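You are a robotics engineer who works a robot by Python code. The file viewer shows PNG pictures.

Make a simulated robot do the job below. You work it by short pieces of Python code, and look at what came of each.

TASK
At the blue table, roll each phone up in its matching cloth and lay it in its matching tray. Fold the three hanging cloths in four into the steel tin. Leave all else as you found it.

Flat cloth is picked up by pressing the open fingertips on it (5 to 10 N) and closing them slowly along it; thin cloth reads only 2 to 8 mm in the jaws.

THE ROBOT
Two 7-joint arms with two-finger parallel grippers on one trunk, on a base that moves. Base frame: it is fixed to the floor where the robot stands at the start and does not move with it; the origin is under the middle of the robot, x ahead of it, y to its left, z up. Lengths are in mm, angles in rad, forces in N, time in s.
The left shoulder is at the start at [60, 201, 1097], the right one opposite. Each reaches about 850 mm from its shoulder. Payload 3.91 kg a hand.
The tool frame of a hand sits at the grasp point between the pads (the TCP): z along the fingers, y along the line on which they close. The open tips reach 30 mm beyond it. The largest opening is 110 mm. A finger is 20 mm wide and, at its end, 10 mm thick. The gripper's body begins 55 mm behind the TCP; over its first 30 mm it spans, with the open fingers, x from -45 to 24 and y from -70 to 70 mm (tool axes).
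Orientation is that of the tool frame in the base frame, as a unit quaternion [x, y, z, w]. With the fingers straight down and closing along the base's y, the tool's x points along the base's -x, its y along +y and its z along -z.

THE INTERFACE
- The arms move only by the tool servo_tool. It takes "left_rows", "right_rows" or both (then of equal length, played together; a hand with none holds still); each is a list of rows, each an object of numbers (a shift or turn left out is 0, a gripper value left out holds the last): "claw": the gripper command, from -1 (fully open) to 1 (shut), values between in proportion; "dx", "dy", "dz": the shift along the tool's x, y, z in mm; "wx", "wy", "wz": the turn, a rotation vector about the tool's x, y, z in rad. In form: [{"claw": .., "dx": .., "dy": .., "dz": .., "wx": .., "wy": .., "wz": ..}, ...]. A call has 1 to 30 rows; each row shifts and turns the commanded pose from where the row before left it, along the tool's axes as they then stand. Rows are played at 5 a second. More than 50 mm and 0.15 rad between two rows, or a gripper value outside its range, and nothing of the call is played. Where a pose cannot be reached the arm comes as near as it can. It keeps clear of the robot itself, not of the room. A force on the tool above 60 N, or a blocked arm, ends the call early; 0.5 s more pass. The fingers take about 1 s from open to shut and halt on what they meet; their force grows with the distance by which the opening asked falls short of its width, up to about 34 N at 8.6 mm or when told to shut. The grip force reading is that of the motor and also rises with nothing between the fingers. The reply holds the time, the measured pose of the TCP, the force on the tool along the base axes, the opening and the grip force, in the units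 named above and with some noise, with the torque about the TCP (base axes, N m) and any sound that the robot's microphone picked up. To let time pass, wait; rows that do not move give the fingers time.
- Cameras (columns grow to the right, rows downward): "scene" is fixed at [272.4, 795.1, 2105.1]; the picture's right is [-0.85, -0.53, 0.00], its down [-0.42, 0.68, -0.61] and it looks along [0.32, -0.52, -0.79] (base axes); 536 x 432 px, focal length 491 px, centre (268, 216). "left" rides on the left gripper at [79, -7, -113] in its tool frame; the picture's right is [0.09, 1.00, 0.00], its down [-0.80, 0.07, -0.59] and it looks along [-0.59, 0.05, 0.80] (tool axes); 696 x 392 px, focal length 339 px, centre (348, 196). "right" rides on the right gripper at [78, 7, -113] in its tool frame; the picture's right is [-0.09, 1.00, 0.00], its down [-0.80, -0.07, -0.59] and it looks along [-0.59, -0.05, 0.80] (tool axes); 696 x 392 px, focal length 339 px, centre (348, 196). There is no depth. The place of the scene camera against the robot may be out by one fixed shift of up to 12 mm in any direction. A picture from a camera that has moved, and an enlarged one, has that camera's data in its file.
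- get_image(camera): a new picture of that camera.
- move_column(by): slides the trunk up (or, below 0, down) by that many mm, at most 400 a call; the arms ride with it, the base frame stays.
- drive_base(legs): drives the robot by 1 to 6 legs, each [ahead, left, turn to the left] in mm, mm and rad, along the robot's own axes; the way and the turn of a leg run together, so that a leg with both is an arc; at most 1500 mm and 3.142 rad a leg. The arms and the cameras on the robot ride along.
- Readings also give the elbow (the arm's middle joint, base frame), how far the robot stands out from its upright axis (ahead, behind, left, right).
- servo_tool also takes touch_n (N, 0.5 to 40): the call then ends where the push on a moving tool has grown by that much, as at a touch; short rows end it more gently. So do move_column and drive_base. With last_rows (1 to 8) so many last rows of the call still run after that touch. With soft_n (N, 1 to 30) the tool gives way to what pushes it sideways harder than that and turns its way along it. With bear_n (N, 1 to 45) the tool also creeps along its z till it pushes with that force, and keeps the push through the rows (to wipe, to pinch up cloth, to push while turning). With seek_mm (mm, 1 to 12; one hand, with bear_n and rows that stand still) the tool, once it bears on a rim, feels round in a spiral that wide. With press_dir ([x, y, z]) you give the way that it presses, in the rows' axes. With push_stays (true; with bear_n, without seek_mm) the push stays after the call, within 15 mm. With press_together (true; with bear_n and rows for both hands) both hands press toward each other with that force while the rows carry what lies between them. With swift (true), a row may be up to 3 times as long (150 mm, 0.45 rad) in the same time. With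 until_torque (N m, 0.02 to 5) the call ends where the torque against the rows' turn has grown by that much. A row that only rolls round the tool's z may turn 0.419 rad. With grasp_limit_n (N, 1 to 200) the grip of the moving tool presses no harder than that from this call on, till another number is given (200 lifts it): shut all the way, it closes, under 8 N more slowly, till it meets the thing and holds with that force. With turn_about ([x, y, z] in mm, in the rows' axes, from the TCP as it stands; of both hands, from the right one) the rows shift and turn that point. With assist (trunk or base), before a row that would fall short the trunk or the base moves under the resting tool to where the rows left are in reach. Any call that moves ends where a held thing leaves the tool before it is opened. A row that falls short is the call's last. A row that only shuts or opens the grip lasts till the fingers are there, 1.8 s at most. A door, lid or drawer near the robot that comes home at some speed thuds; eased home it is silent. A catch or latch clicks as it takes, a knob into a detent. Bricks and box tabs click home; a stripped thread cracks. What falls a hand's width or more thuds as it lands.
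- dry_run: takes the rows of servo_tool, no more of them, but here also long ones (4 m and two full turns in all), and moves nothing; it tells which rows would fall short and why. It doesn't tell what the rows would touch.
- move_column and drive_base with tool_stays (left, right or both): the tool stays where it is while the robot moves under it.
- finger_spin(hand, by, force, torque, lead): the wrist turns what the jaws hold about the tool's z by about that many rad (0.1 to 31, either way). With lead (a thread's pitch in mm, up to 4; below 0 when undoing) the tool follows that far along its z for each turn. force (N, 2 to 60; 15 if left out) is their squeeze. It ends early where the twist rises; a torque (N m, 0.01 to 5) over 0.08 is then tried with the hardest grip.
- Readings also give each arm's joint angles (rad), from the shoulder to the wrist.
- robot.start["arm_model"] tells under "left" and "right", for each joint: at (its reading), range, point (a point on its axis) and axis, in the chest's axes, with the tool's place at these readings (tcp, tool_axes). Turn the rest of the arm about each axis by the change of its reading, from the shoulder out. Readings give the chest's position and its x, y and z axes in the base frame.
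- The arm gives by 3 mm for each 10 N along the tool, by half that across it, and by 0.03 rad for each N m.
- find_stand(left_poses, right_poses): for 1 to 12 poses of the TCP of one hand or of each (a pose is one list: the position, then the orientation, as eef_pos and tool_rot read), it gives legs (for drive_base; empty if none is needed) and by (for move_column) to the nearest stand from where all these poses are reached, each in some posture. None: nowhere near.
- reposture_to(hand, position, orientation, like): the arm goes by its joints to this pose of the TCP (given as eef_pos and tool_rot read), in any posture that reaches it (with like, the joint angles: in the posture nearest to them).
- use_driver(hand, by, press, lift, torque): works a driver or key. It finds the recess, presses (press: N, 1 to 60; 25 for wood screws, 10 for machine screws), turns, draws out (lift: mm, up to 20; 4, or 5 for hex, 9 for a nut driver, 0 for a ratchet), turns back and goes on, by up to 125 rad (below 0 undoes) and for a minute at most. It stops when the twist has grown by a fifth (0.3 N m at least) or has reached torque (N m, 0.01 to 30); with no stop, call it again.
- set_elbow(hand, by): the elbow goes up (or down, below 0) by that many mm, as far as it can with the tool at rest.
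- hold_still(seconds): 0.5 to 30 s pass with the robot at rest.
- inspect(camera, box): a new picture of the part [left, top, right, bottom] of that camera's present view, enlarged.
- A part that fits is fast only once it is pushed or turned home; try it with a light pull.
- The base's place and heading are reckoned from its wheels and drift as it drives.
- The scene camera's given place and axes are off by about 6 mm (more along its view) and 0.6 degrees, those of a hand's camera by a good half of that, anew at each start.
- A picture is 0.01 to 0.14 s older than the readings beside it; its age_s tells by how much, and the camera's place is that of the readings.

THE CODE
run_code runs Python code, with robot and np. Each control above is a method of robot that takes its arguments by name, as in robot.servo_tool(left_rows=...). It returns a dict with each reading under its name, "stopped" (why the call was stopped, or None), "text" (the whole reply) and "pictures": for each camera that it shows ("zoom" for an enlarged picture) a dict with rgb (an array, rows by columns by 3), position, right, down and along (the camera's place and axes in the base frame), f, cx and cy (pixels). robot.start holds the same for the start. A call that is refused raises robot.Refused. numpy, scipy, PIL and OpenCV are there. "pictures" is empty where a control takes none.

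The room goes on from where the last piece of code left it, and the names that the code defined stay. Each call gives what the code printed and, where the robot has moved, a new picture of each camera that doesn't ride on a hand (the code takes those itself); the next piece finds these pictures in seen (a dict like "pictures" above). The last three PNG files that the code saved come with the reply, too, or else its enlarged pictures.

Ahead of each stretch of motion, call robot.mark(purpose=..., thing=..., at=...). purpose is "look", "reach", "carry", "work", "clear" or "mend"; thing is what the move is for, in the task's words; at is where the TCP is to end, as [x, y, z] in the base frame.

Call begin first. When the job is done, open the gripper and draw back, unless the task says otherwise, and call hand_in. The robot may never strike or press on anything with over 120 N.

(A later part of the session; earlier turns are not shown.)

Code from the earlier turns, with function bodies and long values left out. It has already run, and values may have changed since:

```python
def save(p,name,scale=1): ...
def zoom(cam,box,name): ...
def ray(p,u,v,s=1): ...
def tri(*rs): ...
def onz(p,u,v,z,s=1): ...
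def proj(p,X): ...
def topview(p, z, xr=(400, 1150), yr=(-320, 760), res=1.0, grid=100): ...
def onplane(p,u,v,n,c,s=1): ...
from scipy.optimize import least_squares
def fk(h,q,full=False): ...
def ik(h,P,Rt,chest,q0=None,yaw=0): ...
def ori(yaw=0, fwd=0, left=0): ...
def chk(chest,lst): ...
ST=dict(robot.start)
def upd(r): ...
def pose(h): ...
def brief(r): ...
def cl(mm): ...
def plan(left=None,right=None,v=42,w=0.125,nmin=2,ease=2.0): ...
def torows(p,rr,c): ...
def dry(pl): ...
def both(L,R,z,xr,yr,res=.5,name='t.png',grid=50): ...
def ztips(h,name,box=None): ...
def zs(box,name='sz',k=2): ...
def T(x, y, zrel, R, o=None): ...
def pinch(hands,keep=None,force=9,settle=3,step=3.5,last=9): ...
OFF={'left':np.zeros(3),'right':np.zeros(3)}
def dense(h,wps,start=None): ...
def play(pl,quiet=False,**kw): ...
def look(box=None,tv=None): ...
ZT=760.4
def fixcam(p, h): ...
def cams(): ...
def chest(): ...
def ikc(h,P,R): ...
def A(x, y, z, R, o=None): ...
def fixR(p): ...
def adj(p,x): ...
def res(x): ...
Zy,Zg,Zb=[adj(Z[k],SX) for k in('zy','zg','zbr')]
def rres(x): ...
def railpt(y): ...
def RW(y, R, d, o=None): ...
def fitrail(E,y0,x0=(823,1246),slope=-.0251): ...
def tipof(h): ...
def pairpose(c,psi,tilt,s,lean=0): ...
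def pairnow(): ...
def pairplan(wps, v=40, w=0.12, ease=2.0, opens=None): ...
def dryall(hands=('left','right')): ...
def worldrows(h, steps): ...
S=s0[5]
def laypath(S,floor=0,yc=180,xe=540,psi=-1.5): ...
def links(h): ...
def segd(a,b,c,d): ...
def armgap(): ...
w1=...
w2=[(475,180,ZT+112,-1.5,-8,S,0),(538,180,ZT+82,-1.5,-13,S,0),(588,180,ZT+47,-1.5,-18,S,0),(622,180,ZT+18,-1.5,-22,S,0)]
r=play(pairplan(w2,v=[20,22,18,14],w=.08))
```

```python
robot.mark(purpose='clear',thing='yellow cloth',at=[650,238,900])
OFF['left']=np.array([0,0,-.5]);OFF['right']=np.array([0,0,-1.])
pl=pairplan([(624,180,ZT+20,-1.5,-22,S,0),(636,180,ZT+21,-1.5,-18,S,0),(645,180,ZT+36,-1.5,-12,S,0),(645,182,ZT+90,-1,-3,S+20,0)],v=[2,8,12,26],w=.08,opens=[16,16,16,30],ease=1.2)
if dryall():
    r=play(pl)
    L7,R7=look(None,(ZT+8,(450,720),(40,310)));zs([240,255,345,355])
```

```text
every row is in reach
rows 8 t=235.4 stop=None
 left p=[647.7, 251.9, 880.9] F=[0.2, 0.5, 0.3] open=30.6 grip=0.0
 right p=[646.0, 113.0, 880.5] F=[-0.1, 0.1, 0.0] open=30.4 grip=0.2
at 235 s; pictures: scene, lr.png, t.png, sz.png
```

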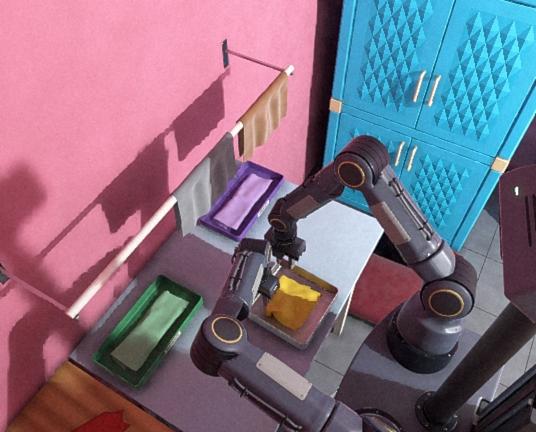

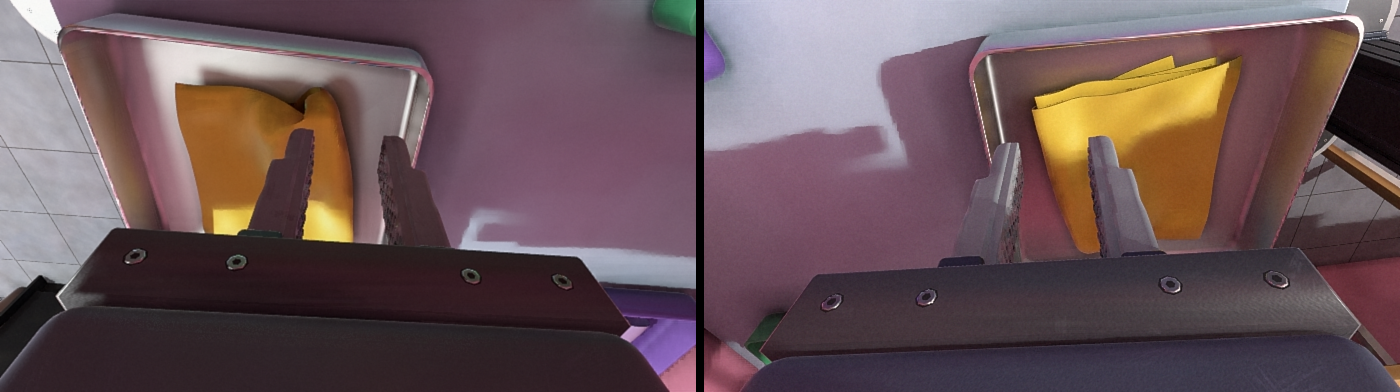

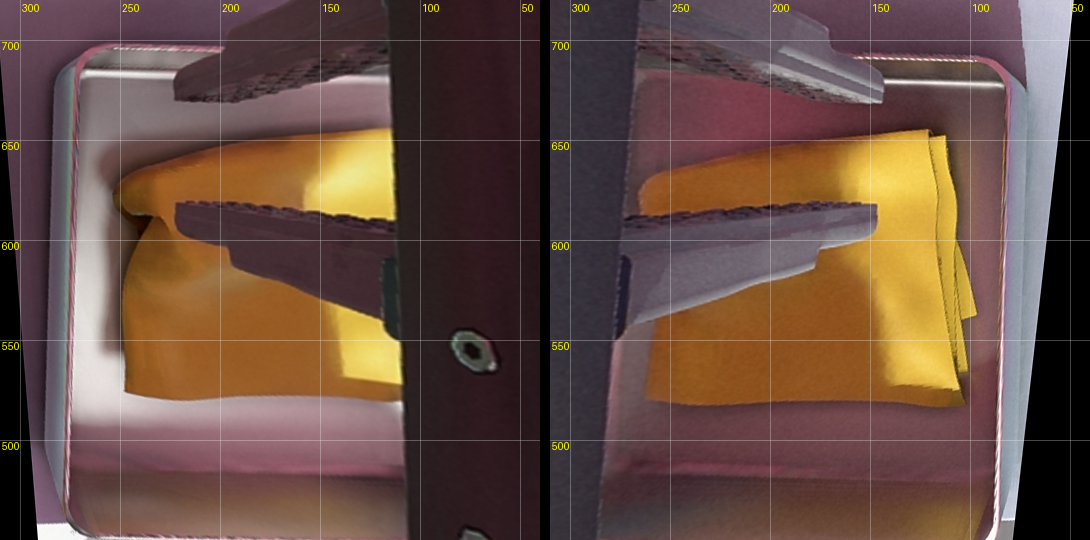

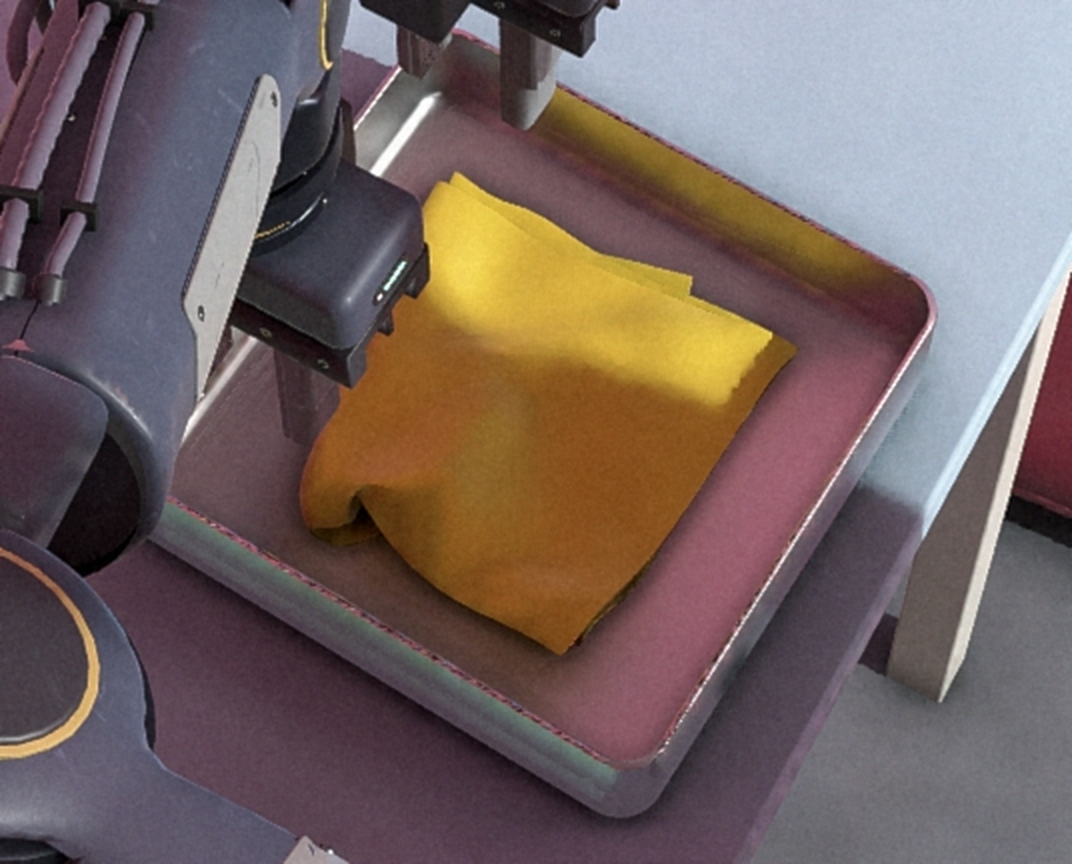

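```python
RX=np.array([829.0,1240.0,-0.0251,9])
nrm=np.array([1,0.0251,0]);c0=nrm@np.array([829,400,0])
f=lambda z,u,v,dx: onplane(z,u,v,nrm,c0+dx,2)
print('Y top',f(Zy,284,567,7),f(Zy,710,95,7))
print('G top',f(Zg,270,531,7),f(Zg,654,111,7),'front',f(Zg,357,809,-11),f(Zg,709,415,-11),'back',f(Zg,329,770,11))
print('B top',f(Zb,329,563,7),f(Zb,620,252,7),'front',f(Zb,372,818,-11),f(Zb,635,532,-11),'back',f(Zb,345,793,11))
yl,yr=f(Zg,270,531,7)[1]-21,f(Zg,654,111,7)[1]+21
robot.mark(purpose='reach',thing='grey cloth',at=[822,float(yl),1262])
r=upd(robot.drive_base(legs=[[42,0,0]]));print(r['robot x, y, heading'])
def torail(yl,yr,tilt=20):
    RL_,RR_=ori(-88.55,tilt),ori(91.45,tilt);out={}
    for h,y,R,yw in(('left',yl,RL_,-88.55),('right',yr,RR_,91.45)):
        y0=tipof(h)[1];dx=railpt(y)[0]-829
        out[h]=[A(700+dx,(y0+2*y)/3,1100,ori(yw,12),46),A(728+dx,y,1245,R,46),RW(y,R,-46,46),RW(y,R,-16,46),RW(y,R,2,46)]
    return plan(**out,v=[46,46,34,18,12])
pl=torail(yl,yr)
if dryall():
    r=play(pl);print(r['left_elbow'],r['right_elbow']);armgap()
    Lb,Rb=cams();save(Lb,'l.png',2);save(Rb,'r.png',2)
```

```text
Y top [ 831.2  590.7 1247.6] [ 837.   360.1 1248. ]
G top [ 838.3  306.7 1248.6] [ 844.3   69.5 1246.5] front [ 820.1  315.5 1109.6] [ 826.1   75.9 1092.7] back [ 842.4  304.6 1104.9]
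B top [ 845.3   28.7 1249.2] [ 851.5 -217.7 1243.3] front [ 827.1   35.8 1114.5] [ 833.2 -206.5 1094.5] back [ 849.4   24.4 1108.2]
[204.0, 334.8, -0.002]
every row is in reach
rows 18 t=241.4 stop=None
 left p=[821.7, 286.0, 1266.9] F=[0.0, 0.2, -0.5] open=46.6 grip=0.0
 right p=[825.3, 91.2, 1267.7] F=[-0.7, 0.0, -0.3] open=46.6 grip=0.1
[532.0, 478.0, 1340.0] [441.0, 81.0, 1424.0]
[[396.5 404.8 458. ]
 [357.5 194.9 194.9]
 [371.3 194.9 194.8]]
at 241 s; pictures: scene, l.png, r.png
```

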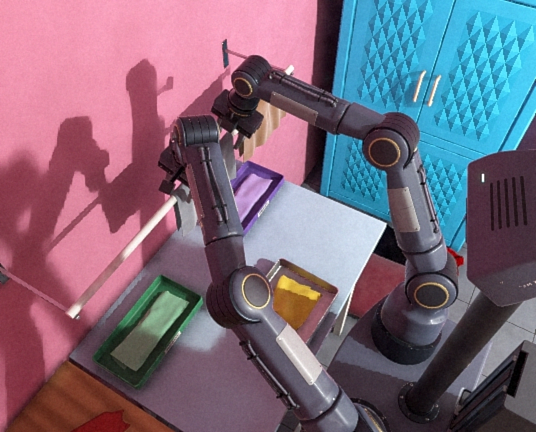

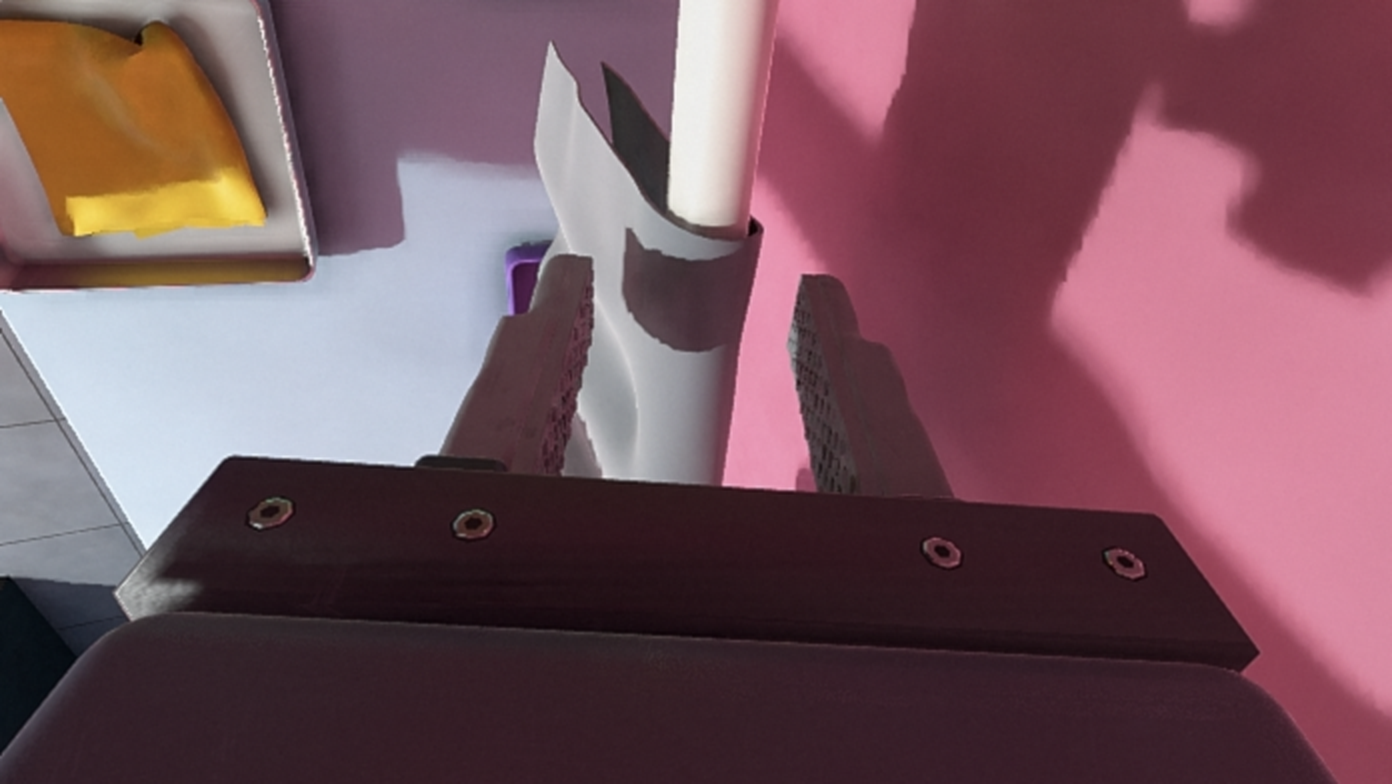

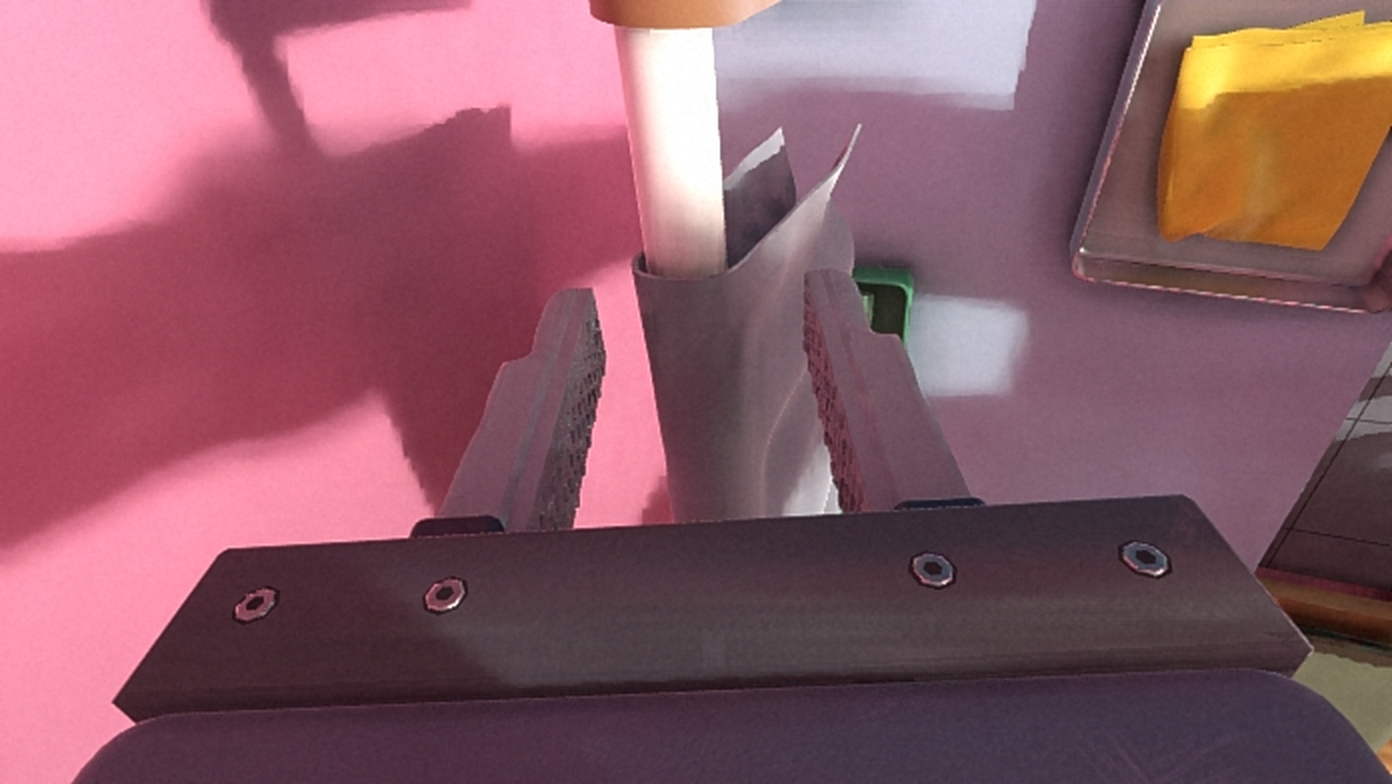

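```python
def railintool(h,cam,px,y):
    def f(x):
        o=np.array([x[0],y,x[1]]);a=np.array([-.0251,1,0]);a/=np.linalg.norm(a);out=[]
        for uv in px:
            oo,d=ray(cam,*uv,2);n=np.cross(a,d);n/=np.linalg.norm(n);out.append(abs((oo-o)@n)-9)
        return out
    s=least_squares(f,railpt(y)[[0,2]]);p,R=pose(h);return s.x,R.T@(np.array([s.x[0],y,s.x[1]])-p),s.fun
print(railintool('left',Lb,[(679,0),(668,200),(779,0),(749,215)],286))
print(railintool('right',Rb,[(615,30),(646,255),(713,30),(725,250)],91))
print('fl',tri(ray(Lb,551,42,2),ray(Zg,357,809,2)),'bl',tri(ray(Lb,603,63,2),ray(Zg,329,770,2)),'fr',tri(ray(Rb,860,124,2),ray(Zg,709,415,2)))
print('br',[onplane(Rb,781,128,nrm,c0+dx,2) for dx in (5,10,15)])
print('top l',tri(ray(Lb,763,230,2),ray(Zg,270,531,2)),'top r',tri(ray(Rb,634,268,2),ray(Zg,654,111,2)))
```

```text
(array([ 833. , 1237.8]), array([ 0.1,  0.6, 31.2]), array([ 0.2, -0.2, -0. ,  0. ]))
(array([ 838., 1237.]), array([ 0.1, -1.4, 33.2]), array([-0.1,  0.1,  0.3, -0.3]))
fl (array([ 821.4,  316.1, 1108.7]), array([1.3, 1.3])) bl (array([ 837.7,  311.1, 1115.3]), array([1.9, 1.9])) fr (array([ 820.6,   83.8, 1103.7]), array([0.4, 0.4]))
br [array([ 842.1,   76.6, 1137.9]), array([ 847. ,   82. , 1118.9]), array([ 851.8,   87.4, 1099.8])]
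top l (array([ 840.6,  307. , 1247. ]), array([1.7, 1.7])) top r (array([ 842.7,   73.3, 1251.6]), array([1.5, 1.5]))
at 241 s; pictures: none, as the robot has not moved
```

```python
play({'left':[dict(dy=.6,dz=4),dict(dy=.6,dz=4)],'right':[dict(dy=-1,dz=5),dict(dy=-.9,dz=5)]},touch_n=4,quiet=True)
r=play({'left':[dict(claw=1.0)],'right':[dict(claw=1.0)]},grasp_limit_n=10)
Ft={h:pose(h)[1].T@np.array(r[h+'_ft_force']) for h in('left','right')};print(Ft)
robot.mark(purpose='work',thing='grey cloth',at=[816,286,1285])
rows={h:[dict(claw=1.0,dy=float(np.clip(Ft[h][1]*.15,-1.2,1.2)),dz=-1.5)]+[dict(claw=1.0,dz=-1.7)]*4 for h in Ft}
r=play(rows)
print({h:pose(h)[1].T@np.array(r[h+'_ft_force']) for h in('left','right')})
ztips('left','lz');ztips('right','rz')
```

```text
rows 1 t=244.8 stop=None
 left p=[825.5, 286.0, 1260.1] F=[2.5, -0.6, 2.1] open=20.6 grip=9.4
 right p=[830.1, 90.3, 1259.0] F=[-1.3, 0.5, 0.1] open=22.2 grip=7.6
{'left': array([-0.7,  3. , -1.1]), 'right': array([-0.5,  1.2, -0.5])}
rows 5 t=246.4 stop=None
 left p=[823.5, 285.6, 1266.1] F=[-0.6, 1.3, -5.2] open=20.6 grip=9.0
 right p=[828.6, 90.6, 1265.0] F=[2.8, -0.4, -3.0] open=20.8 grip=7.2
{'left': array([ 1.4, -2.3,  4.7]), 'right': array([ 0.4, -1.6,  3.8])}
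at 247 s; pictures: scene, lz.png, rz.png
```

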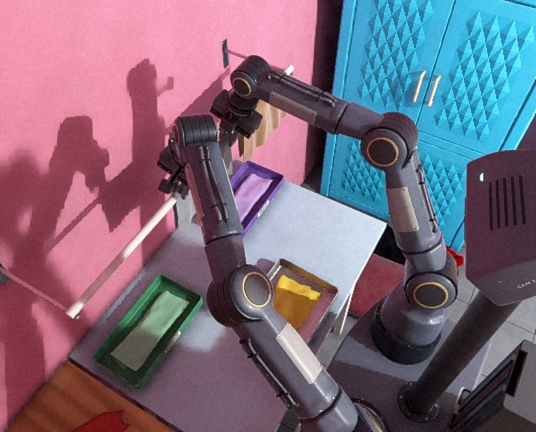

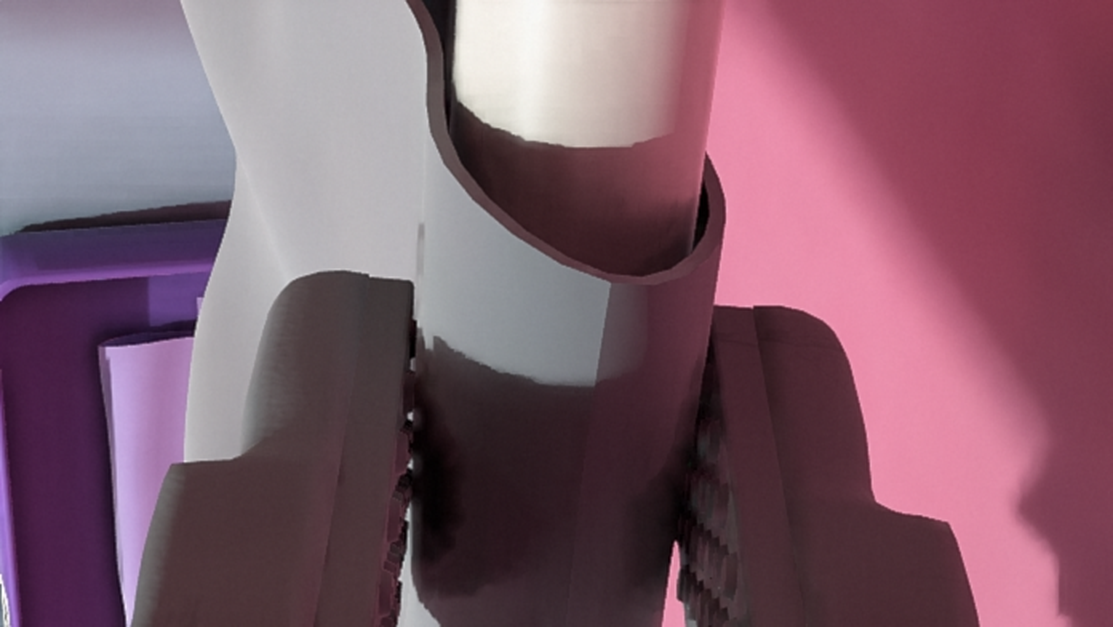

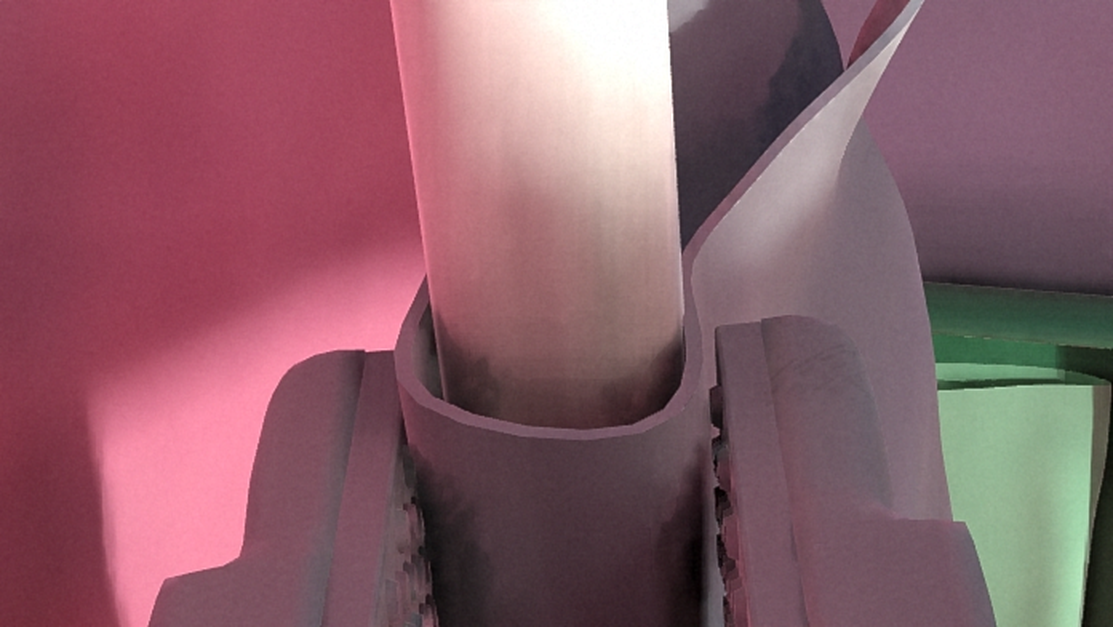

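```python
rows=[dict(claw=1.0,dy=-.25,dz=-0.7),dict(claw=1.0,dz=-0.7)]+[dict(claw=1.0,dz=-1.3)]*13
r=play({'left':rows,'right':rows},grasp_limit_n=200)
print({h:pose(h)[1].T@np.array(r[h+'_ft_force']) for h in('left','right')})
ztips('left','lz');ztips('right','rz');Lc,Rc=look()
```

```text
rows 15 t=250.2 stop=None
 left p=[816.4, 285.5, 1284.7] F=[0.5, 0.7, -0.4] open=3.0 grip=5.9
 right p=[821.3, 90.7, 1283.6] F=[-0.4, 0.1, -0.4] open=10.2 grip=29.3
{'left': array([0.7, 0.4, 0.5]), 'right': array([-0.1,  0.5,  0.2])}
at 251 s; pictures: scene, lz.png, rz.png, lr.png
```

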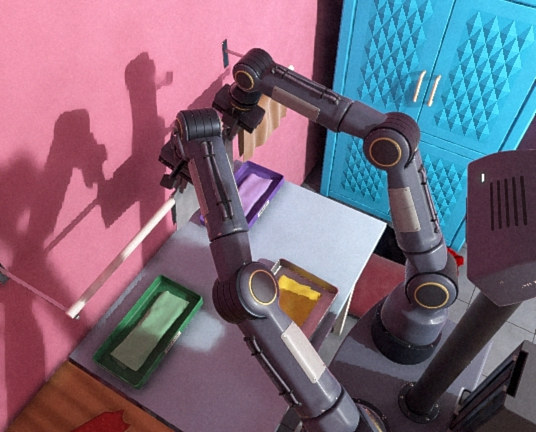

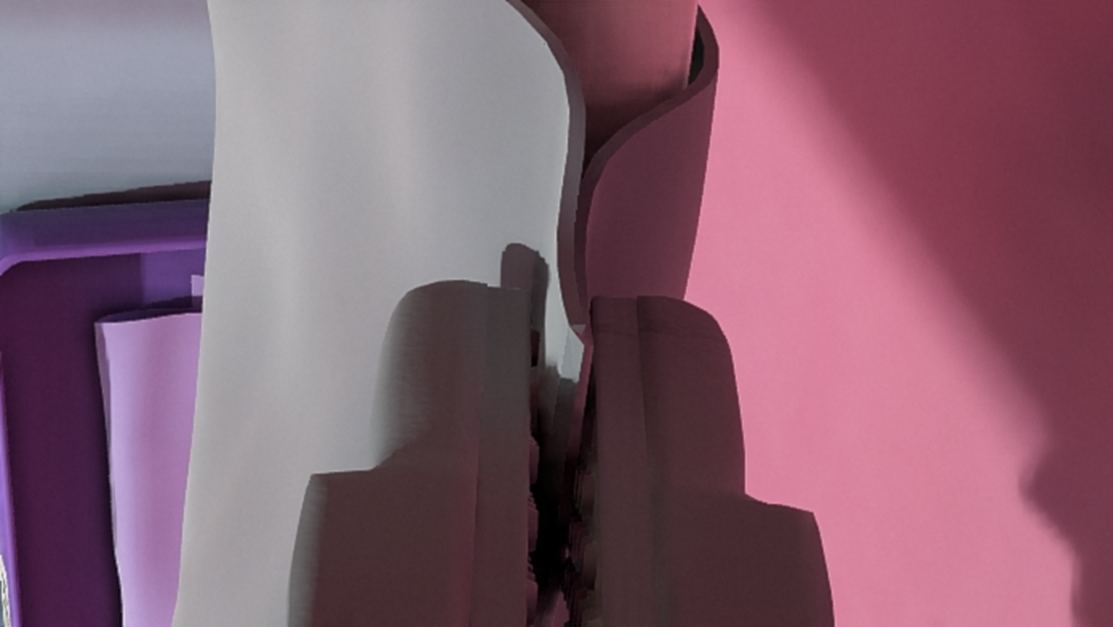

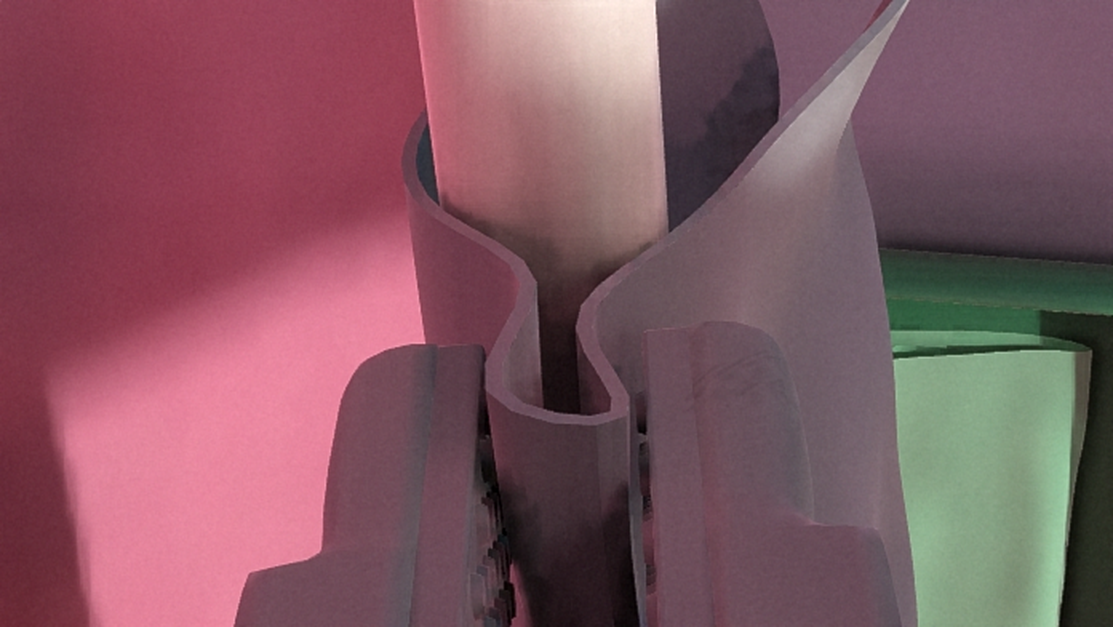

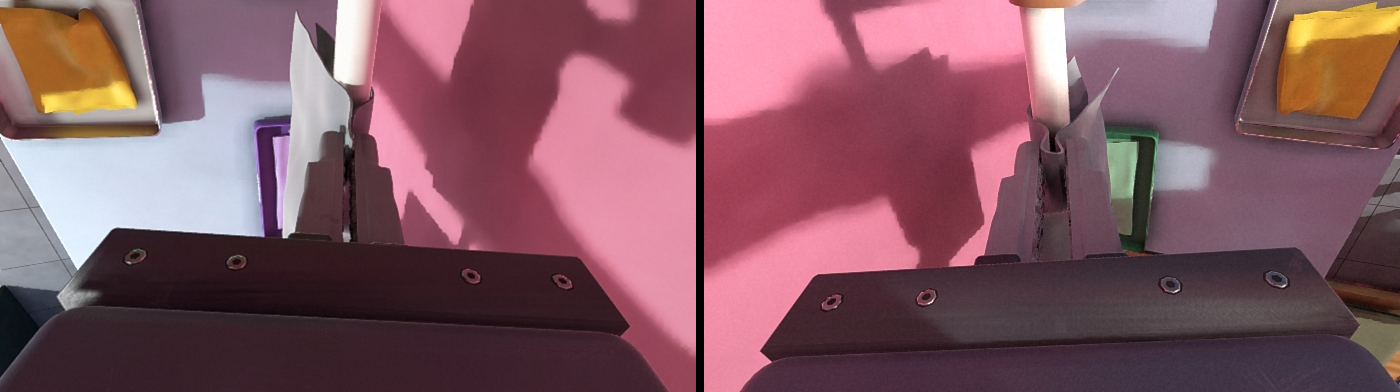

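```python
s0=pairnow();print(s0);S=s0[5];cx=601
wG=[(800,190,1308,1.5,23,S,0),(702,200,1345,3,20,S,0),(640,255,1230,30,10,S,0),(608,308,1040,70,3,S,0),(cx,326,ZT+152,90,0,S,0),
    (cx,372,ZT+114,90,-5,S,0),(cx,435,ZT+58,90,-15,S,0),(cx,488,ZT+12,90,-24,S,0)]
pl=pairplan(wG,v=[22,30,44,44,34,20,22,18],w=.11);print(len(pl['left']))
if dryall():
    robot.mark(purpose='carry',thing='grey cloth',at=[504,500,800])
    pl=pairplan(wG[:5],v=[22,30,44,44,34],w=.12);r=play(pl);armgap()
    if not r['stopped'] and min(r['left_opening'],r['right_opening'])>.8:
        r=play(pairplan(wG[5:],v=[20,22,18],w=.07))
    L6,R6=look(None,(ZT+3,(450,750),(310,560)))
```

```text
[ 829.1  188.2 1256.     1.4   20.   194.7    0.2]
35
every row is in reach
rows 23 t=257.0 stop=None
 left p=[503.3, 326.9, 943.3] F=[0.0, 0.8, 0.1] open=3.0 grip=5.7
 right p=[700.6, 324.8, 940.5] F=[-0.2, -0.3, -0.1] open=7.0 grip=18.8
[[361.7 331.7 371.2]
 [223.8 161.8 196.9]
 [223.8 162.7 196.9]]
rows 14 t=260.6 stop=None
 left p=[503.6, 502.0, 799.6] F=[0.1, 0.3, 0.0] open=3.0 grip=6.0
 right p=[697.8, 499.8, 799.0] F=[0.5, 0.6, -0.8] open=7.0 grip=19.0
at 261 s; pictures: scene, lr.png, t.png
```

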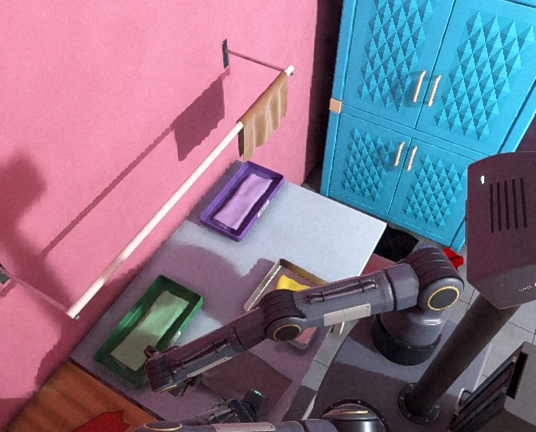

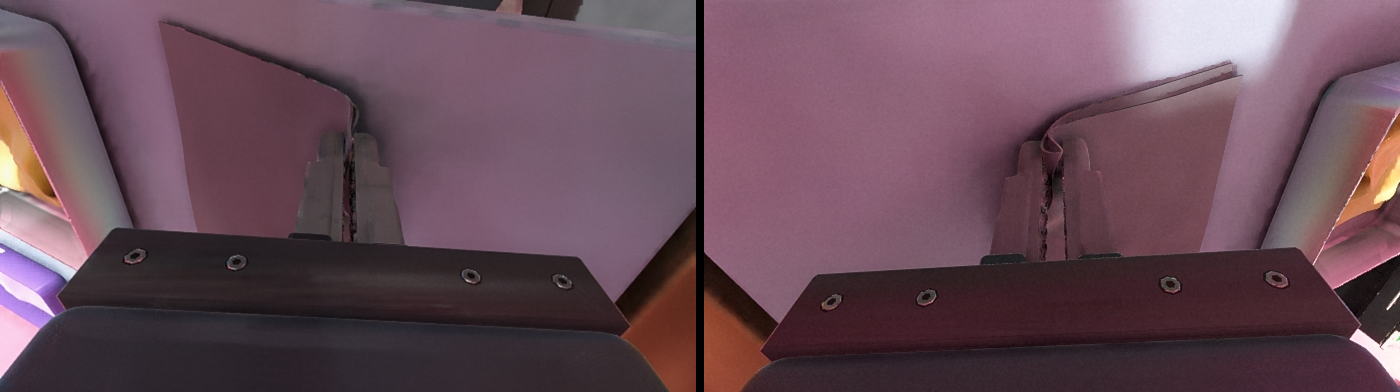

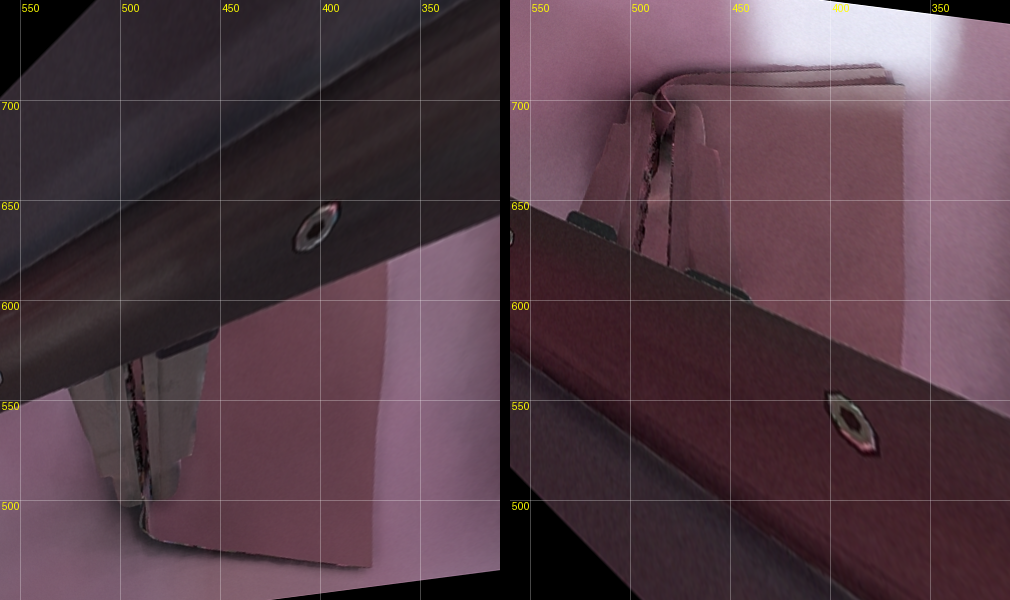

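```python
robot.mark(purpose='clear',thing='grey cloth',at=[504,520,820])
pl=pairplan([(cx,490,ZT+13,90,-24,S,0),(cx,505,ZT+14,90,-22,S,0),(cx,518,ZT+26,90,-16,S,0)],v=[2,10,14],w=.09,opens=[16,16,16],ease=1.2)
play(pl)
robot.mark(purpose='reach',thing='grey cloth',at=[598,498,794])
pl=pairplan([(cx+2,500,ZT+52,82,-5,S,0),(600,462,ZT+62,50,0,175,0),(598,442,ZT+50,12,0,135,0),(597,438,ZT+30,0,0,120,0)],v=32,w=.125,opens=[25,50,72,72])
if dryall():
    r=play(pl);armgap()
    L7,R7=look(None,(ZT+3,(430,760),(310,560)))
```

```text
rows 6 t=263.0 stop=None
 left p=[503.0, 525.8, 815.3] F=[0.1, 0.6, 0.2] open=16.0 grip=0.0
 right p=[698.6, 525.9, 815.3] F=[0.4, 0.5, -0.9] open=16.0 grip=0.0
every row is in reach
rows 16 t=267.4 stop=None
 left p=[597.7, 498.1, 820.3] F=[0.2, 0.9, 0.1] open=71.0 grip=0.1
 right p=[596.5, 378.1, 819.8] F=[-0.4, 0.0, 0.0] open=71.2 grip=0.1
[[157.4 153.7 304.8]
 [157.8 119.1 119.1]
 [356.5 119.7 119.3]]
at 267 s; pictures: scene, lr.png, t.png
```

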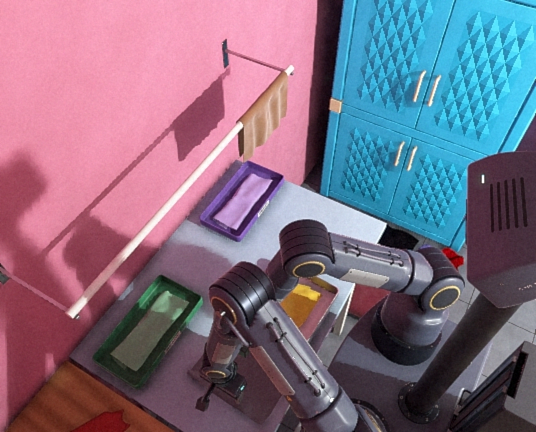

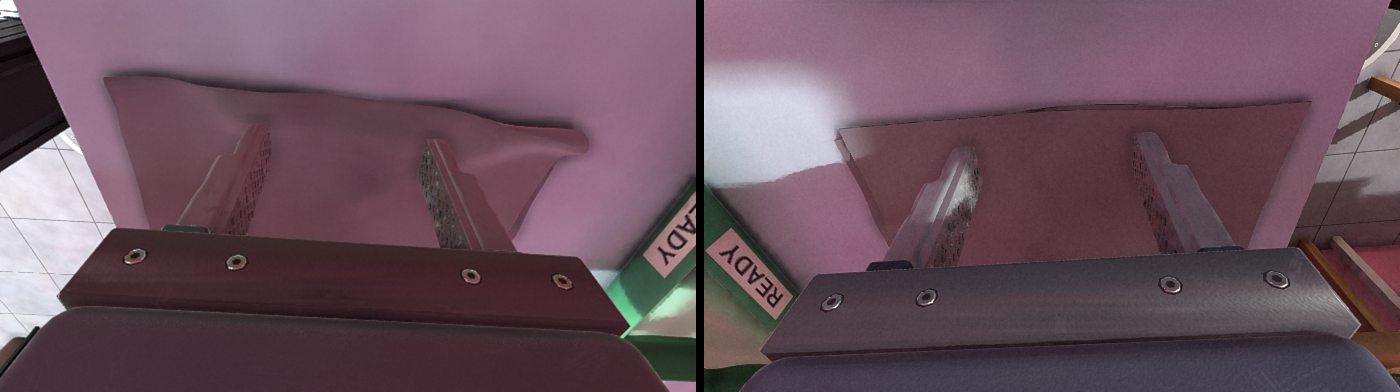

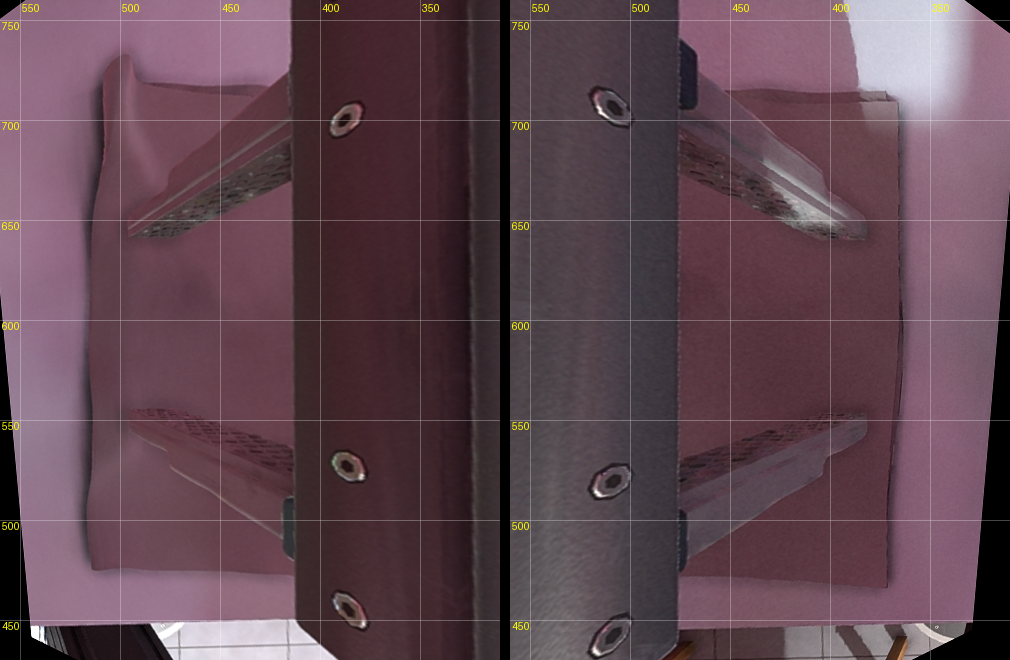

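```python
pl=pairplan([(598,438.5,ZT+4,-2.7,0,118,0)],v=10,ease=1.2);play(pl)
r=pinch(['left','right'],keep=None,force=11,step=6,last=14)
ztips('left','lz');ztips('right','rz');L7,R7=look()
```

```text
rows 4 t=268.7 stop=None
 left p=[600.7, 497.2, 794.4] F=[0.3, 0.6, 0.2] open=71.0 grip=0.1
 right p=[595.7, 379.8, 794.3] F=[-0.1, -0.1, -0.2] open=71.2 grip=0.1
rows 16 t=277.2 stop=None
 left p=[600.4, 496.9, 792.2] F=[-1.1, -1.0, 13.1] open=6.0 grip=4.6
 right p=[595.7, 380.4, 792.5] F=[-1.4, 1.5, 11.1] open=4.2 grip=11.1
at 277 s; pictures: scene, lz.png, rz.png, lr.png
```

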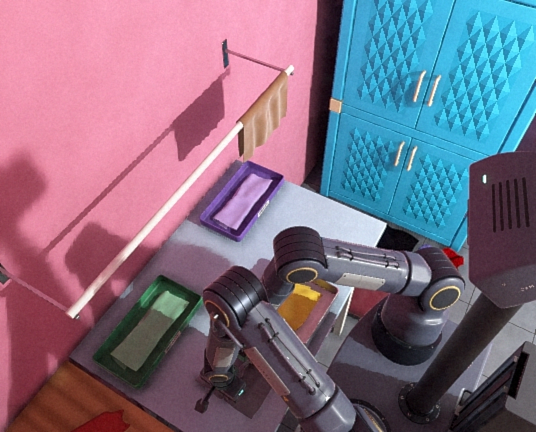

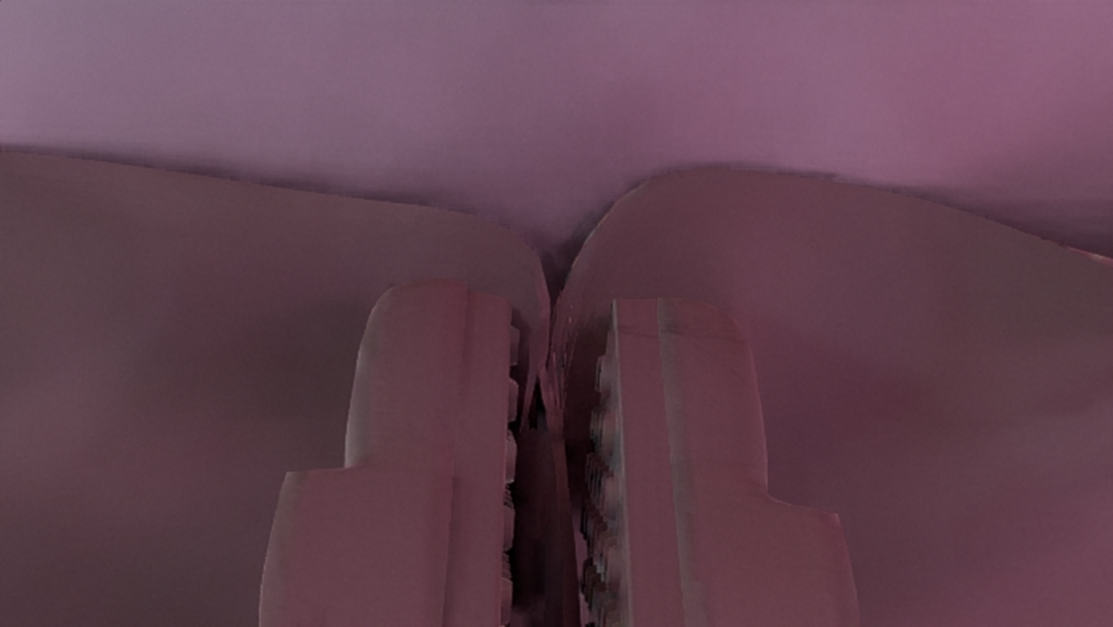

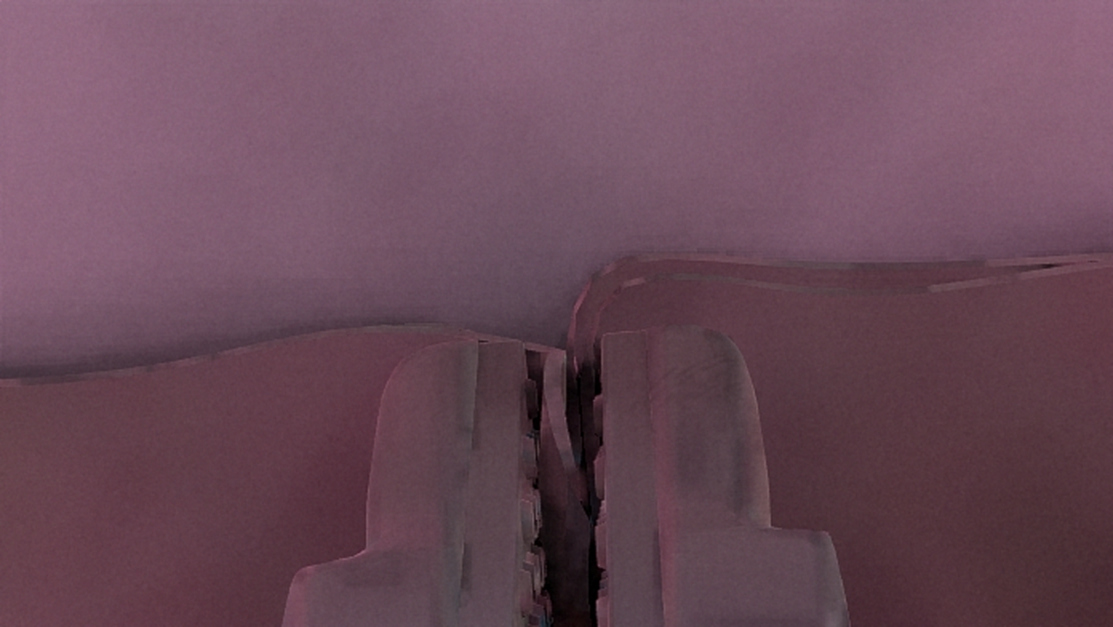

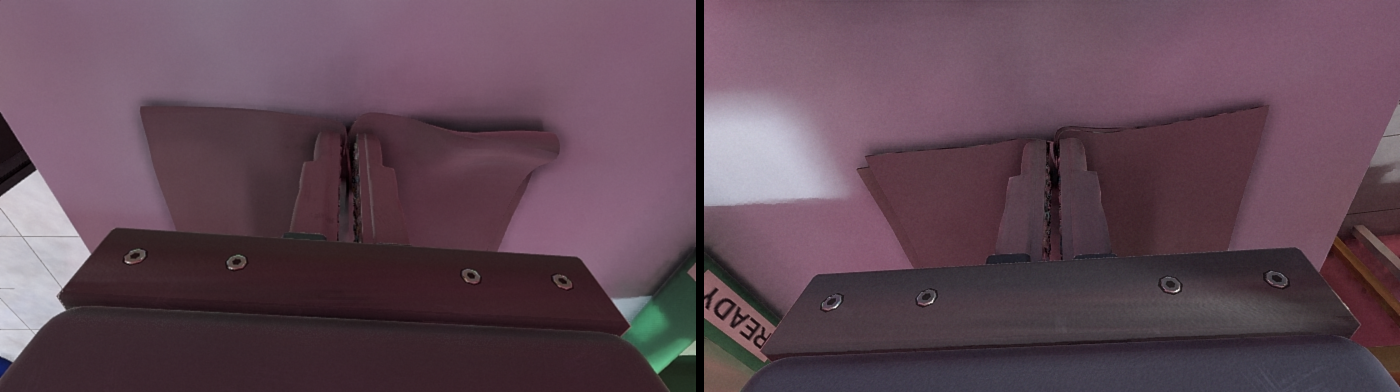

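```python
both(L7,R7,ZT+3,(430,760),(310,560),name='t0.png')
robot.mark(purpose='carry',thing='grey cloth',at=[530,238,812])
s0=pairnow();print(s0);S=s0[5]
pl=pairplan([(598,438,ZT+50,-2.7,0,S,0),(612,410,ZT+140,-2,1,S,0)],v=[16,26]);r=play(pl)
L7,R7=look();ztips('left','lz',[200,0,500,220])
```

```text
[598.1 438.8 757.4  -2.3   0.  116.1   0.4]
rows 9 t=279.6 stop=None
 left p=[613.3, 467.2, 931.9] F=[0.1, 0.7, -0.2] open=3.2 grip=33.8
 right p=[609.7, 352.2, 931.3] F=[-0.4, 0.1, -0.1] open=4.2 grip=11.6
at 281 s; pictures: scene, t0.png, lr.png, lz.png
```

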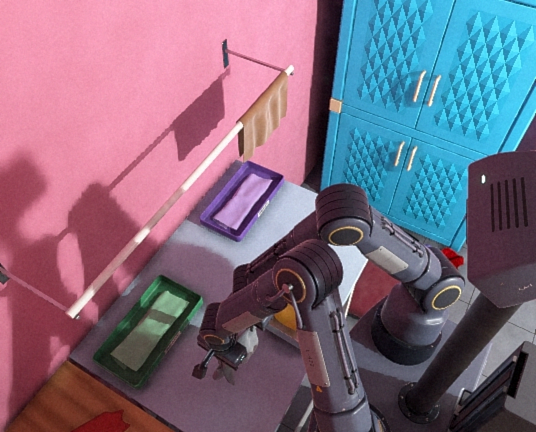

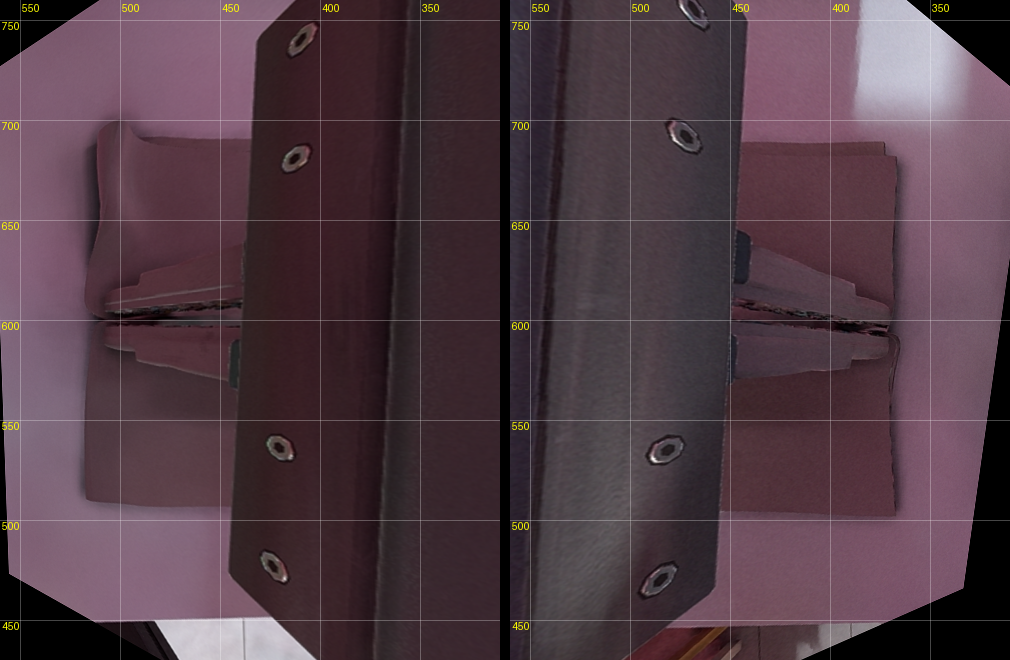

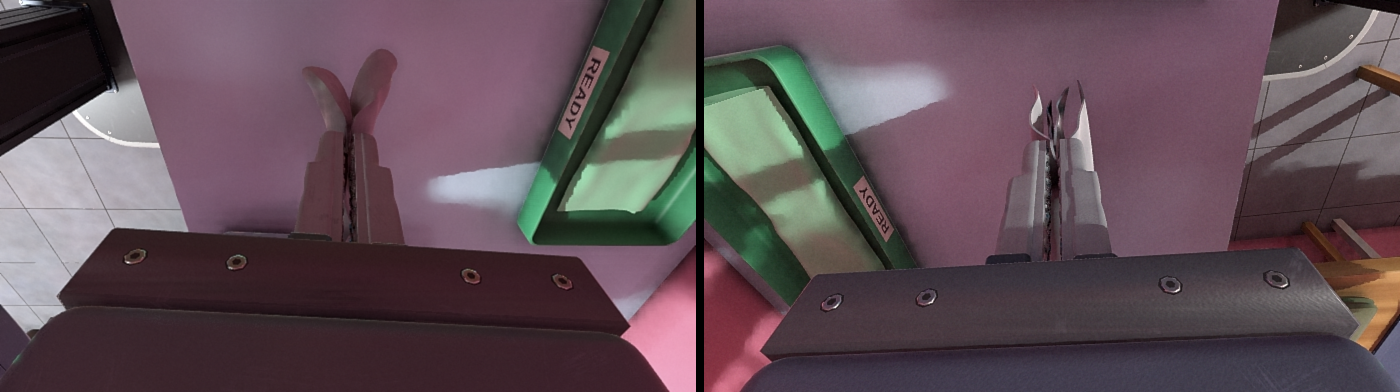

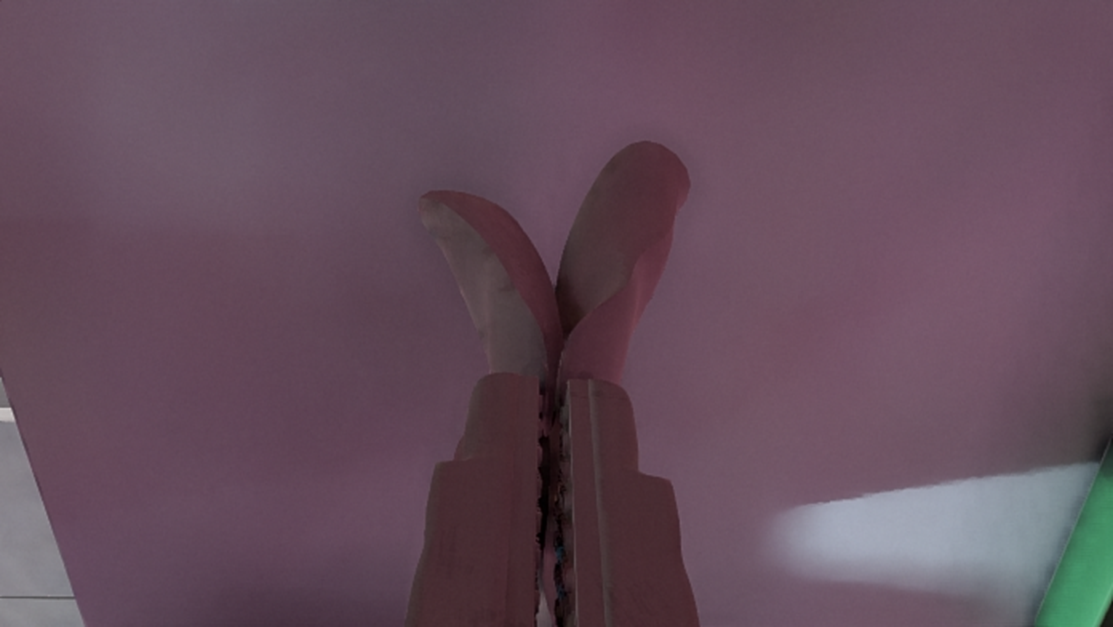

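```python
armgap();print(ST['left_elbow'],ST['right_elbow'])
yc=177;psi=-1.5
w=[(680,315,ZT+152,-2,3,S,0),(735,205,ZT+142,psi,5,S,0),(735,yc,ZT+112,psi,6,S,0),(690,yc,ZT+100,psi,8,S,0),(630,yc,ZT+84,psi,13,S,0),(580,yc,ZT+57,psi,18,S,0),(546,yc,ZT+30,psi,23,S,0)]
pl=pairplan(w,v=[36,36,22,22,22,18,14],w=.08)
if dryall():
    r=play(pl);armgap()
    L7,R7=look(None,(ZT+16,(450,720),(40,310)));ztips('left','lz',[260,50,560,230])
```

```text
[[141.3 137.2 296.7]
 [141.3 109.8 109.8]
 [359.6 111.9 111.9]]
[443.0, 406.0, 1397.0] [449.0, 265.0, 1393.0]
every row is in reach
rows 23 t=286.5 stop=None
 left p=[535.4, 234.1, 818.0] F=[0.7, 1.0, 0.1] open=3.2 grip=33.9
 right p=[533.3, 119.9, 816.6] F=[-0.8, -0.2, -0.1] open=4.0 grip=11.2
[[150.3 249.7 333.7]
 [106.  114.1 114.1]
 [230.9 114.1 114.1]]
at 287 s; pictures: scene, lr.png, t.png, lz.png
```

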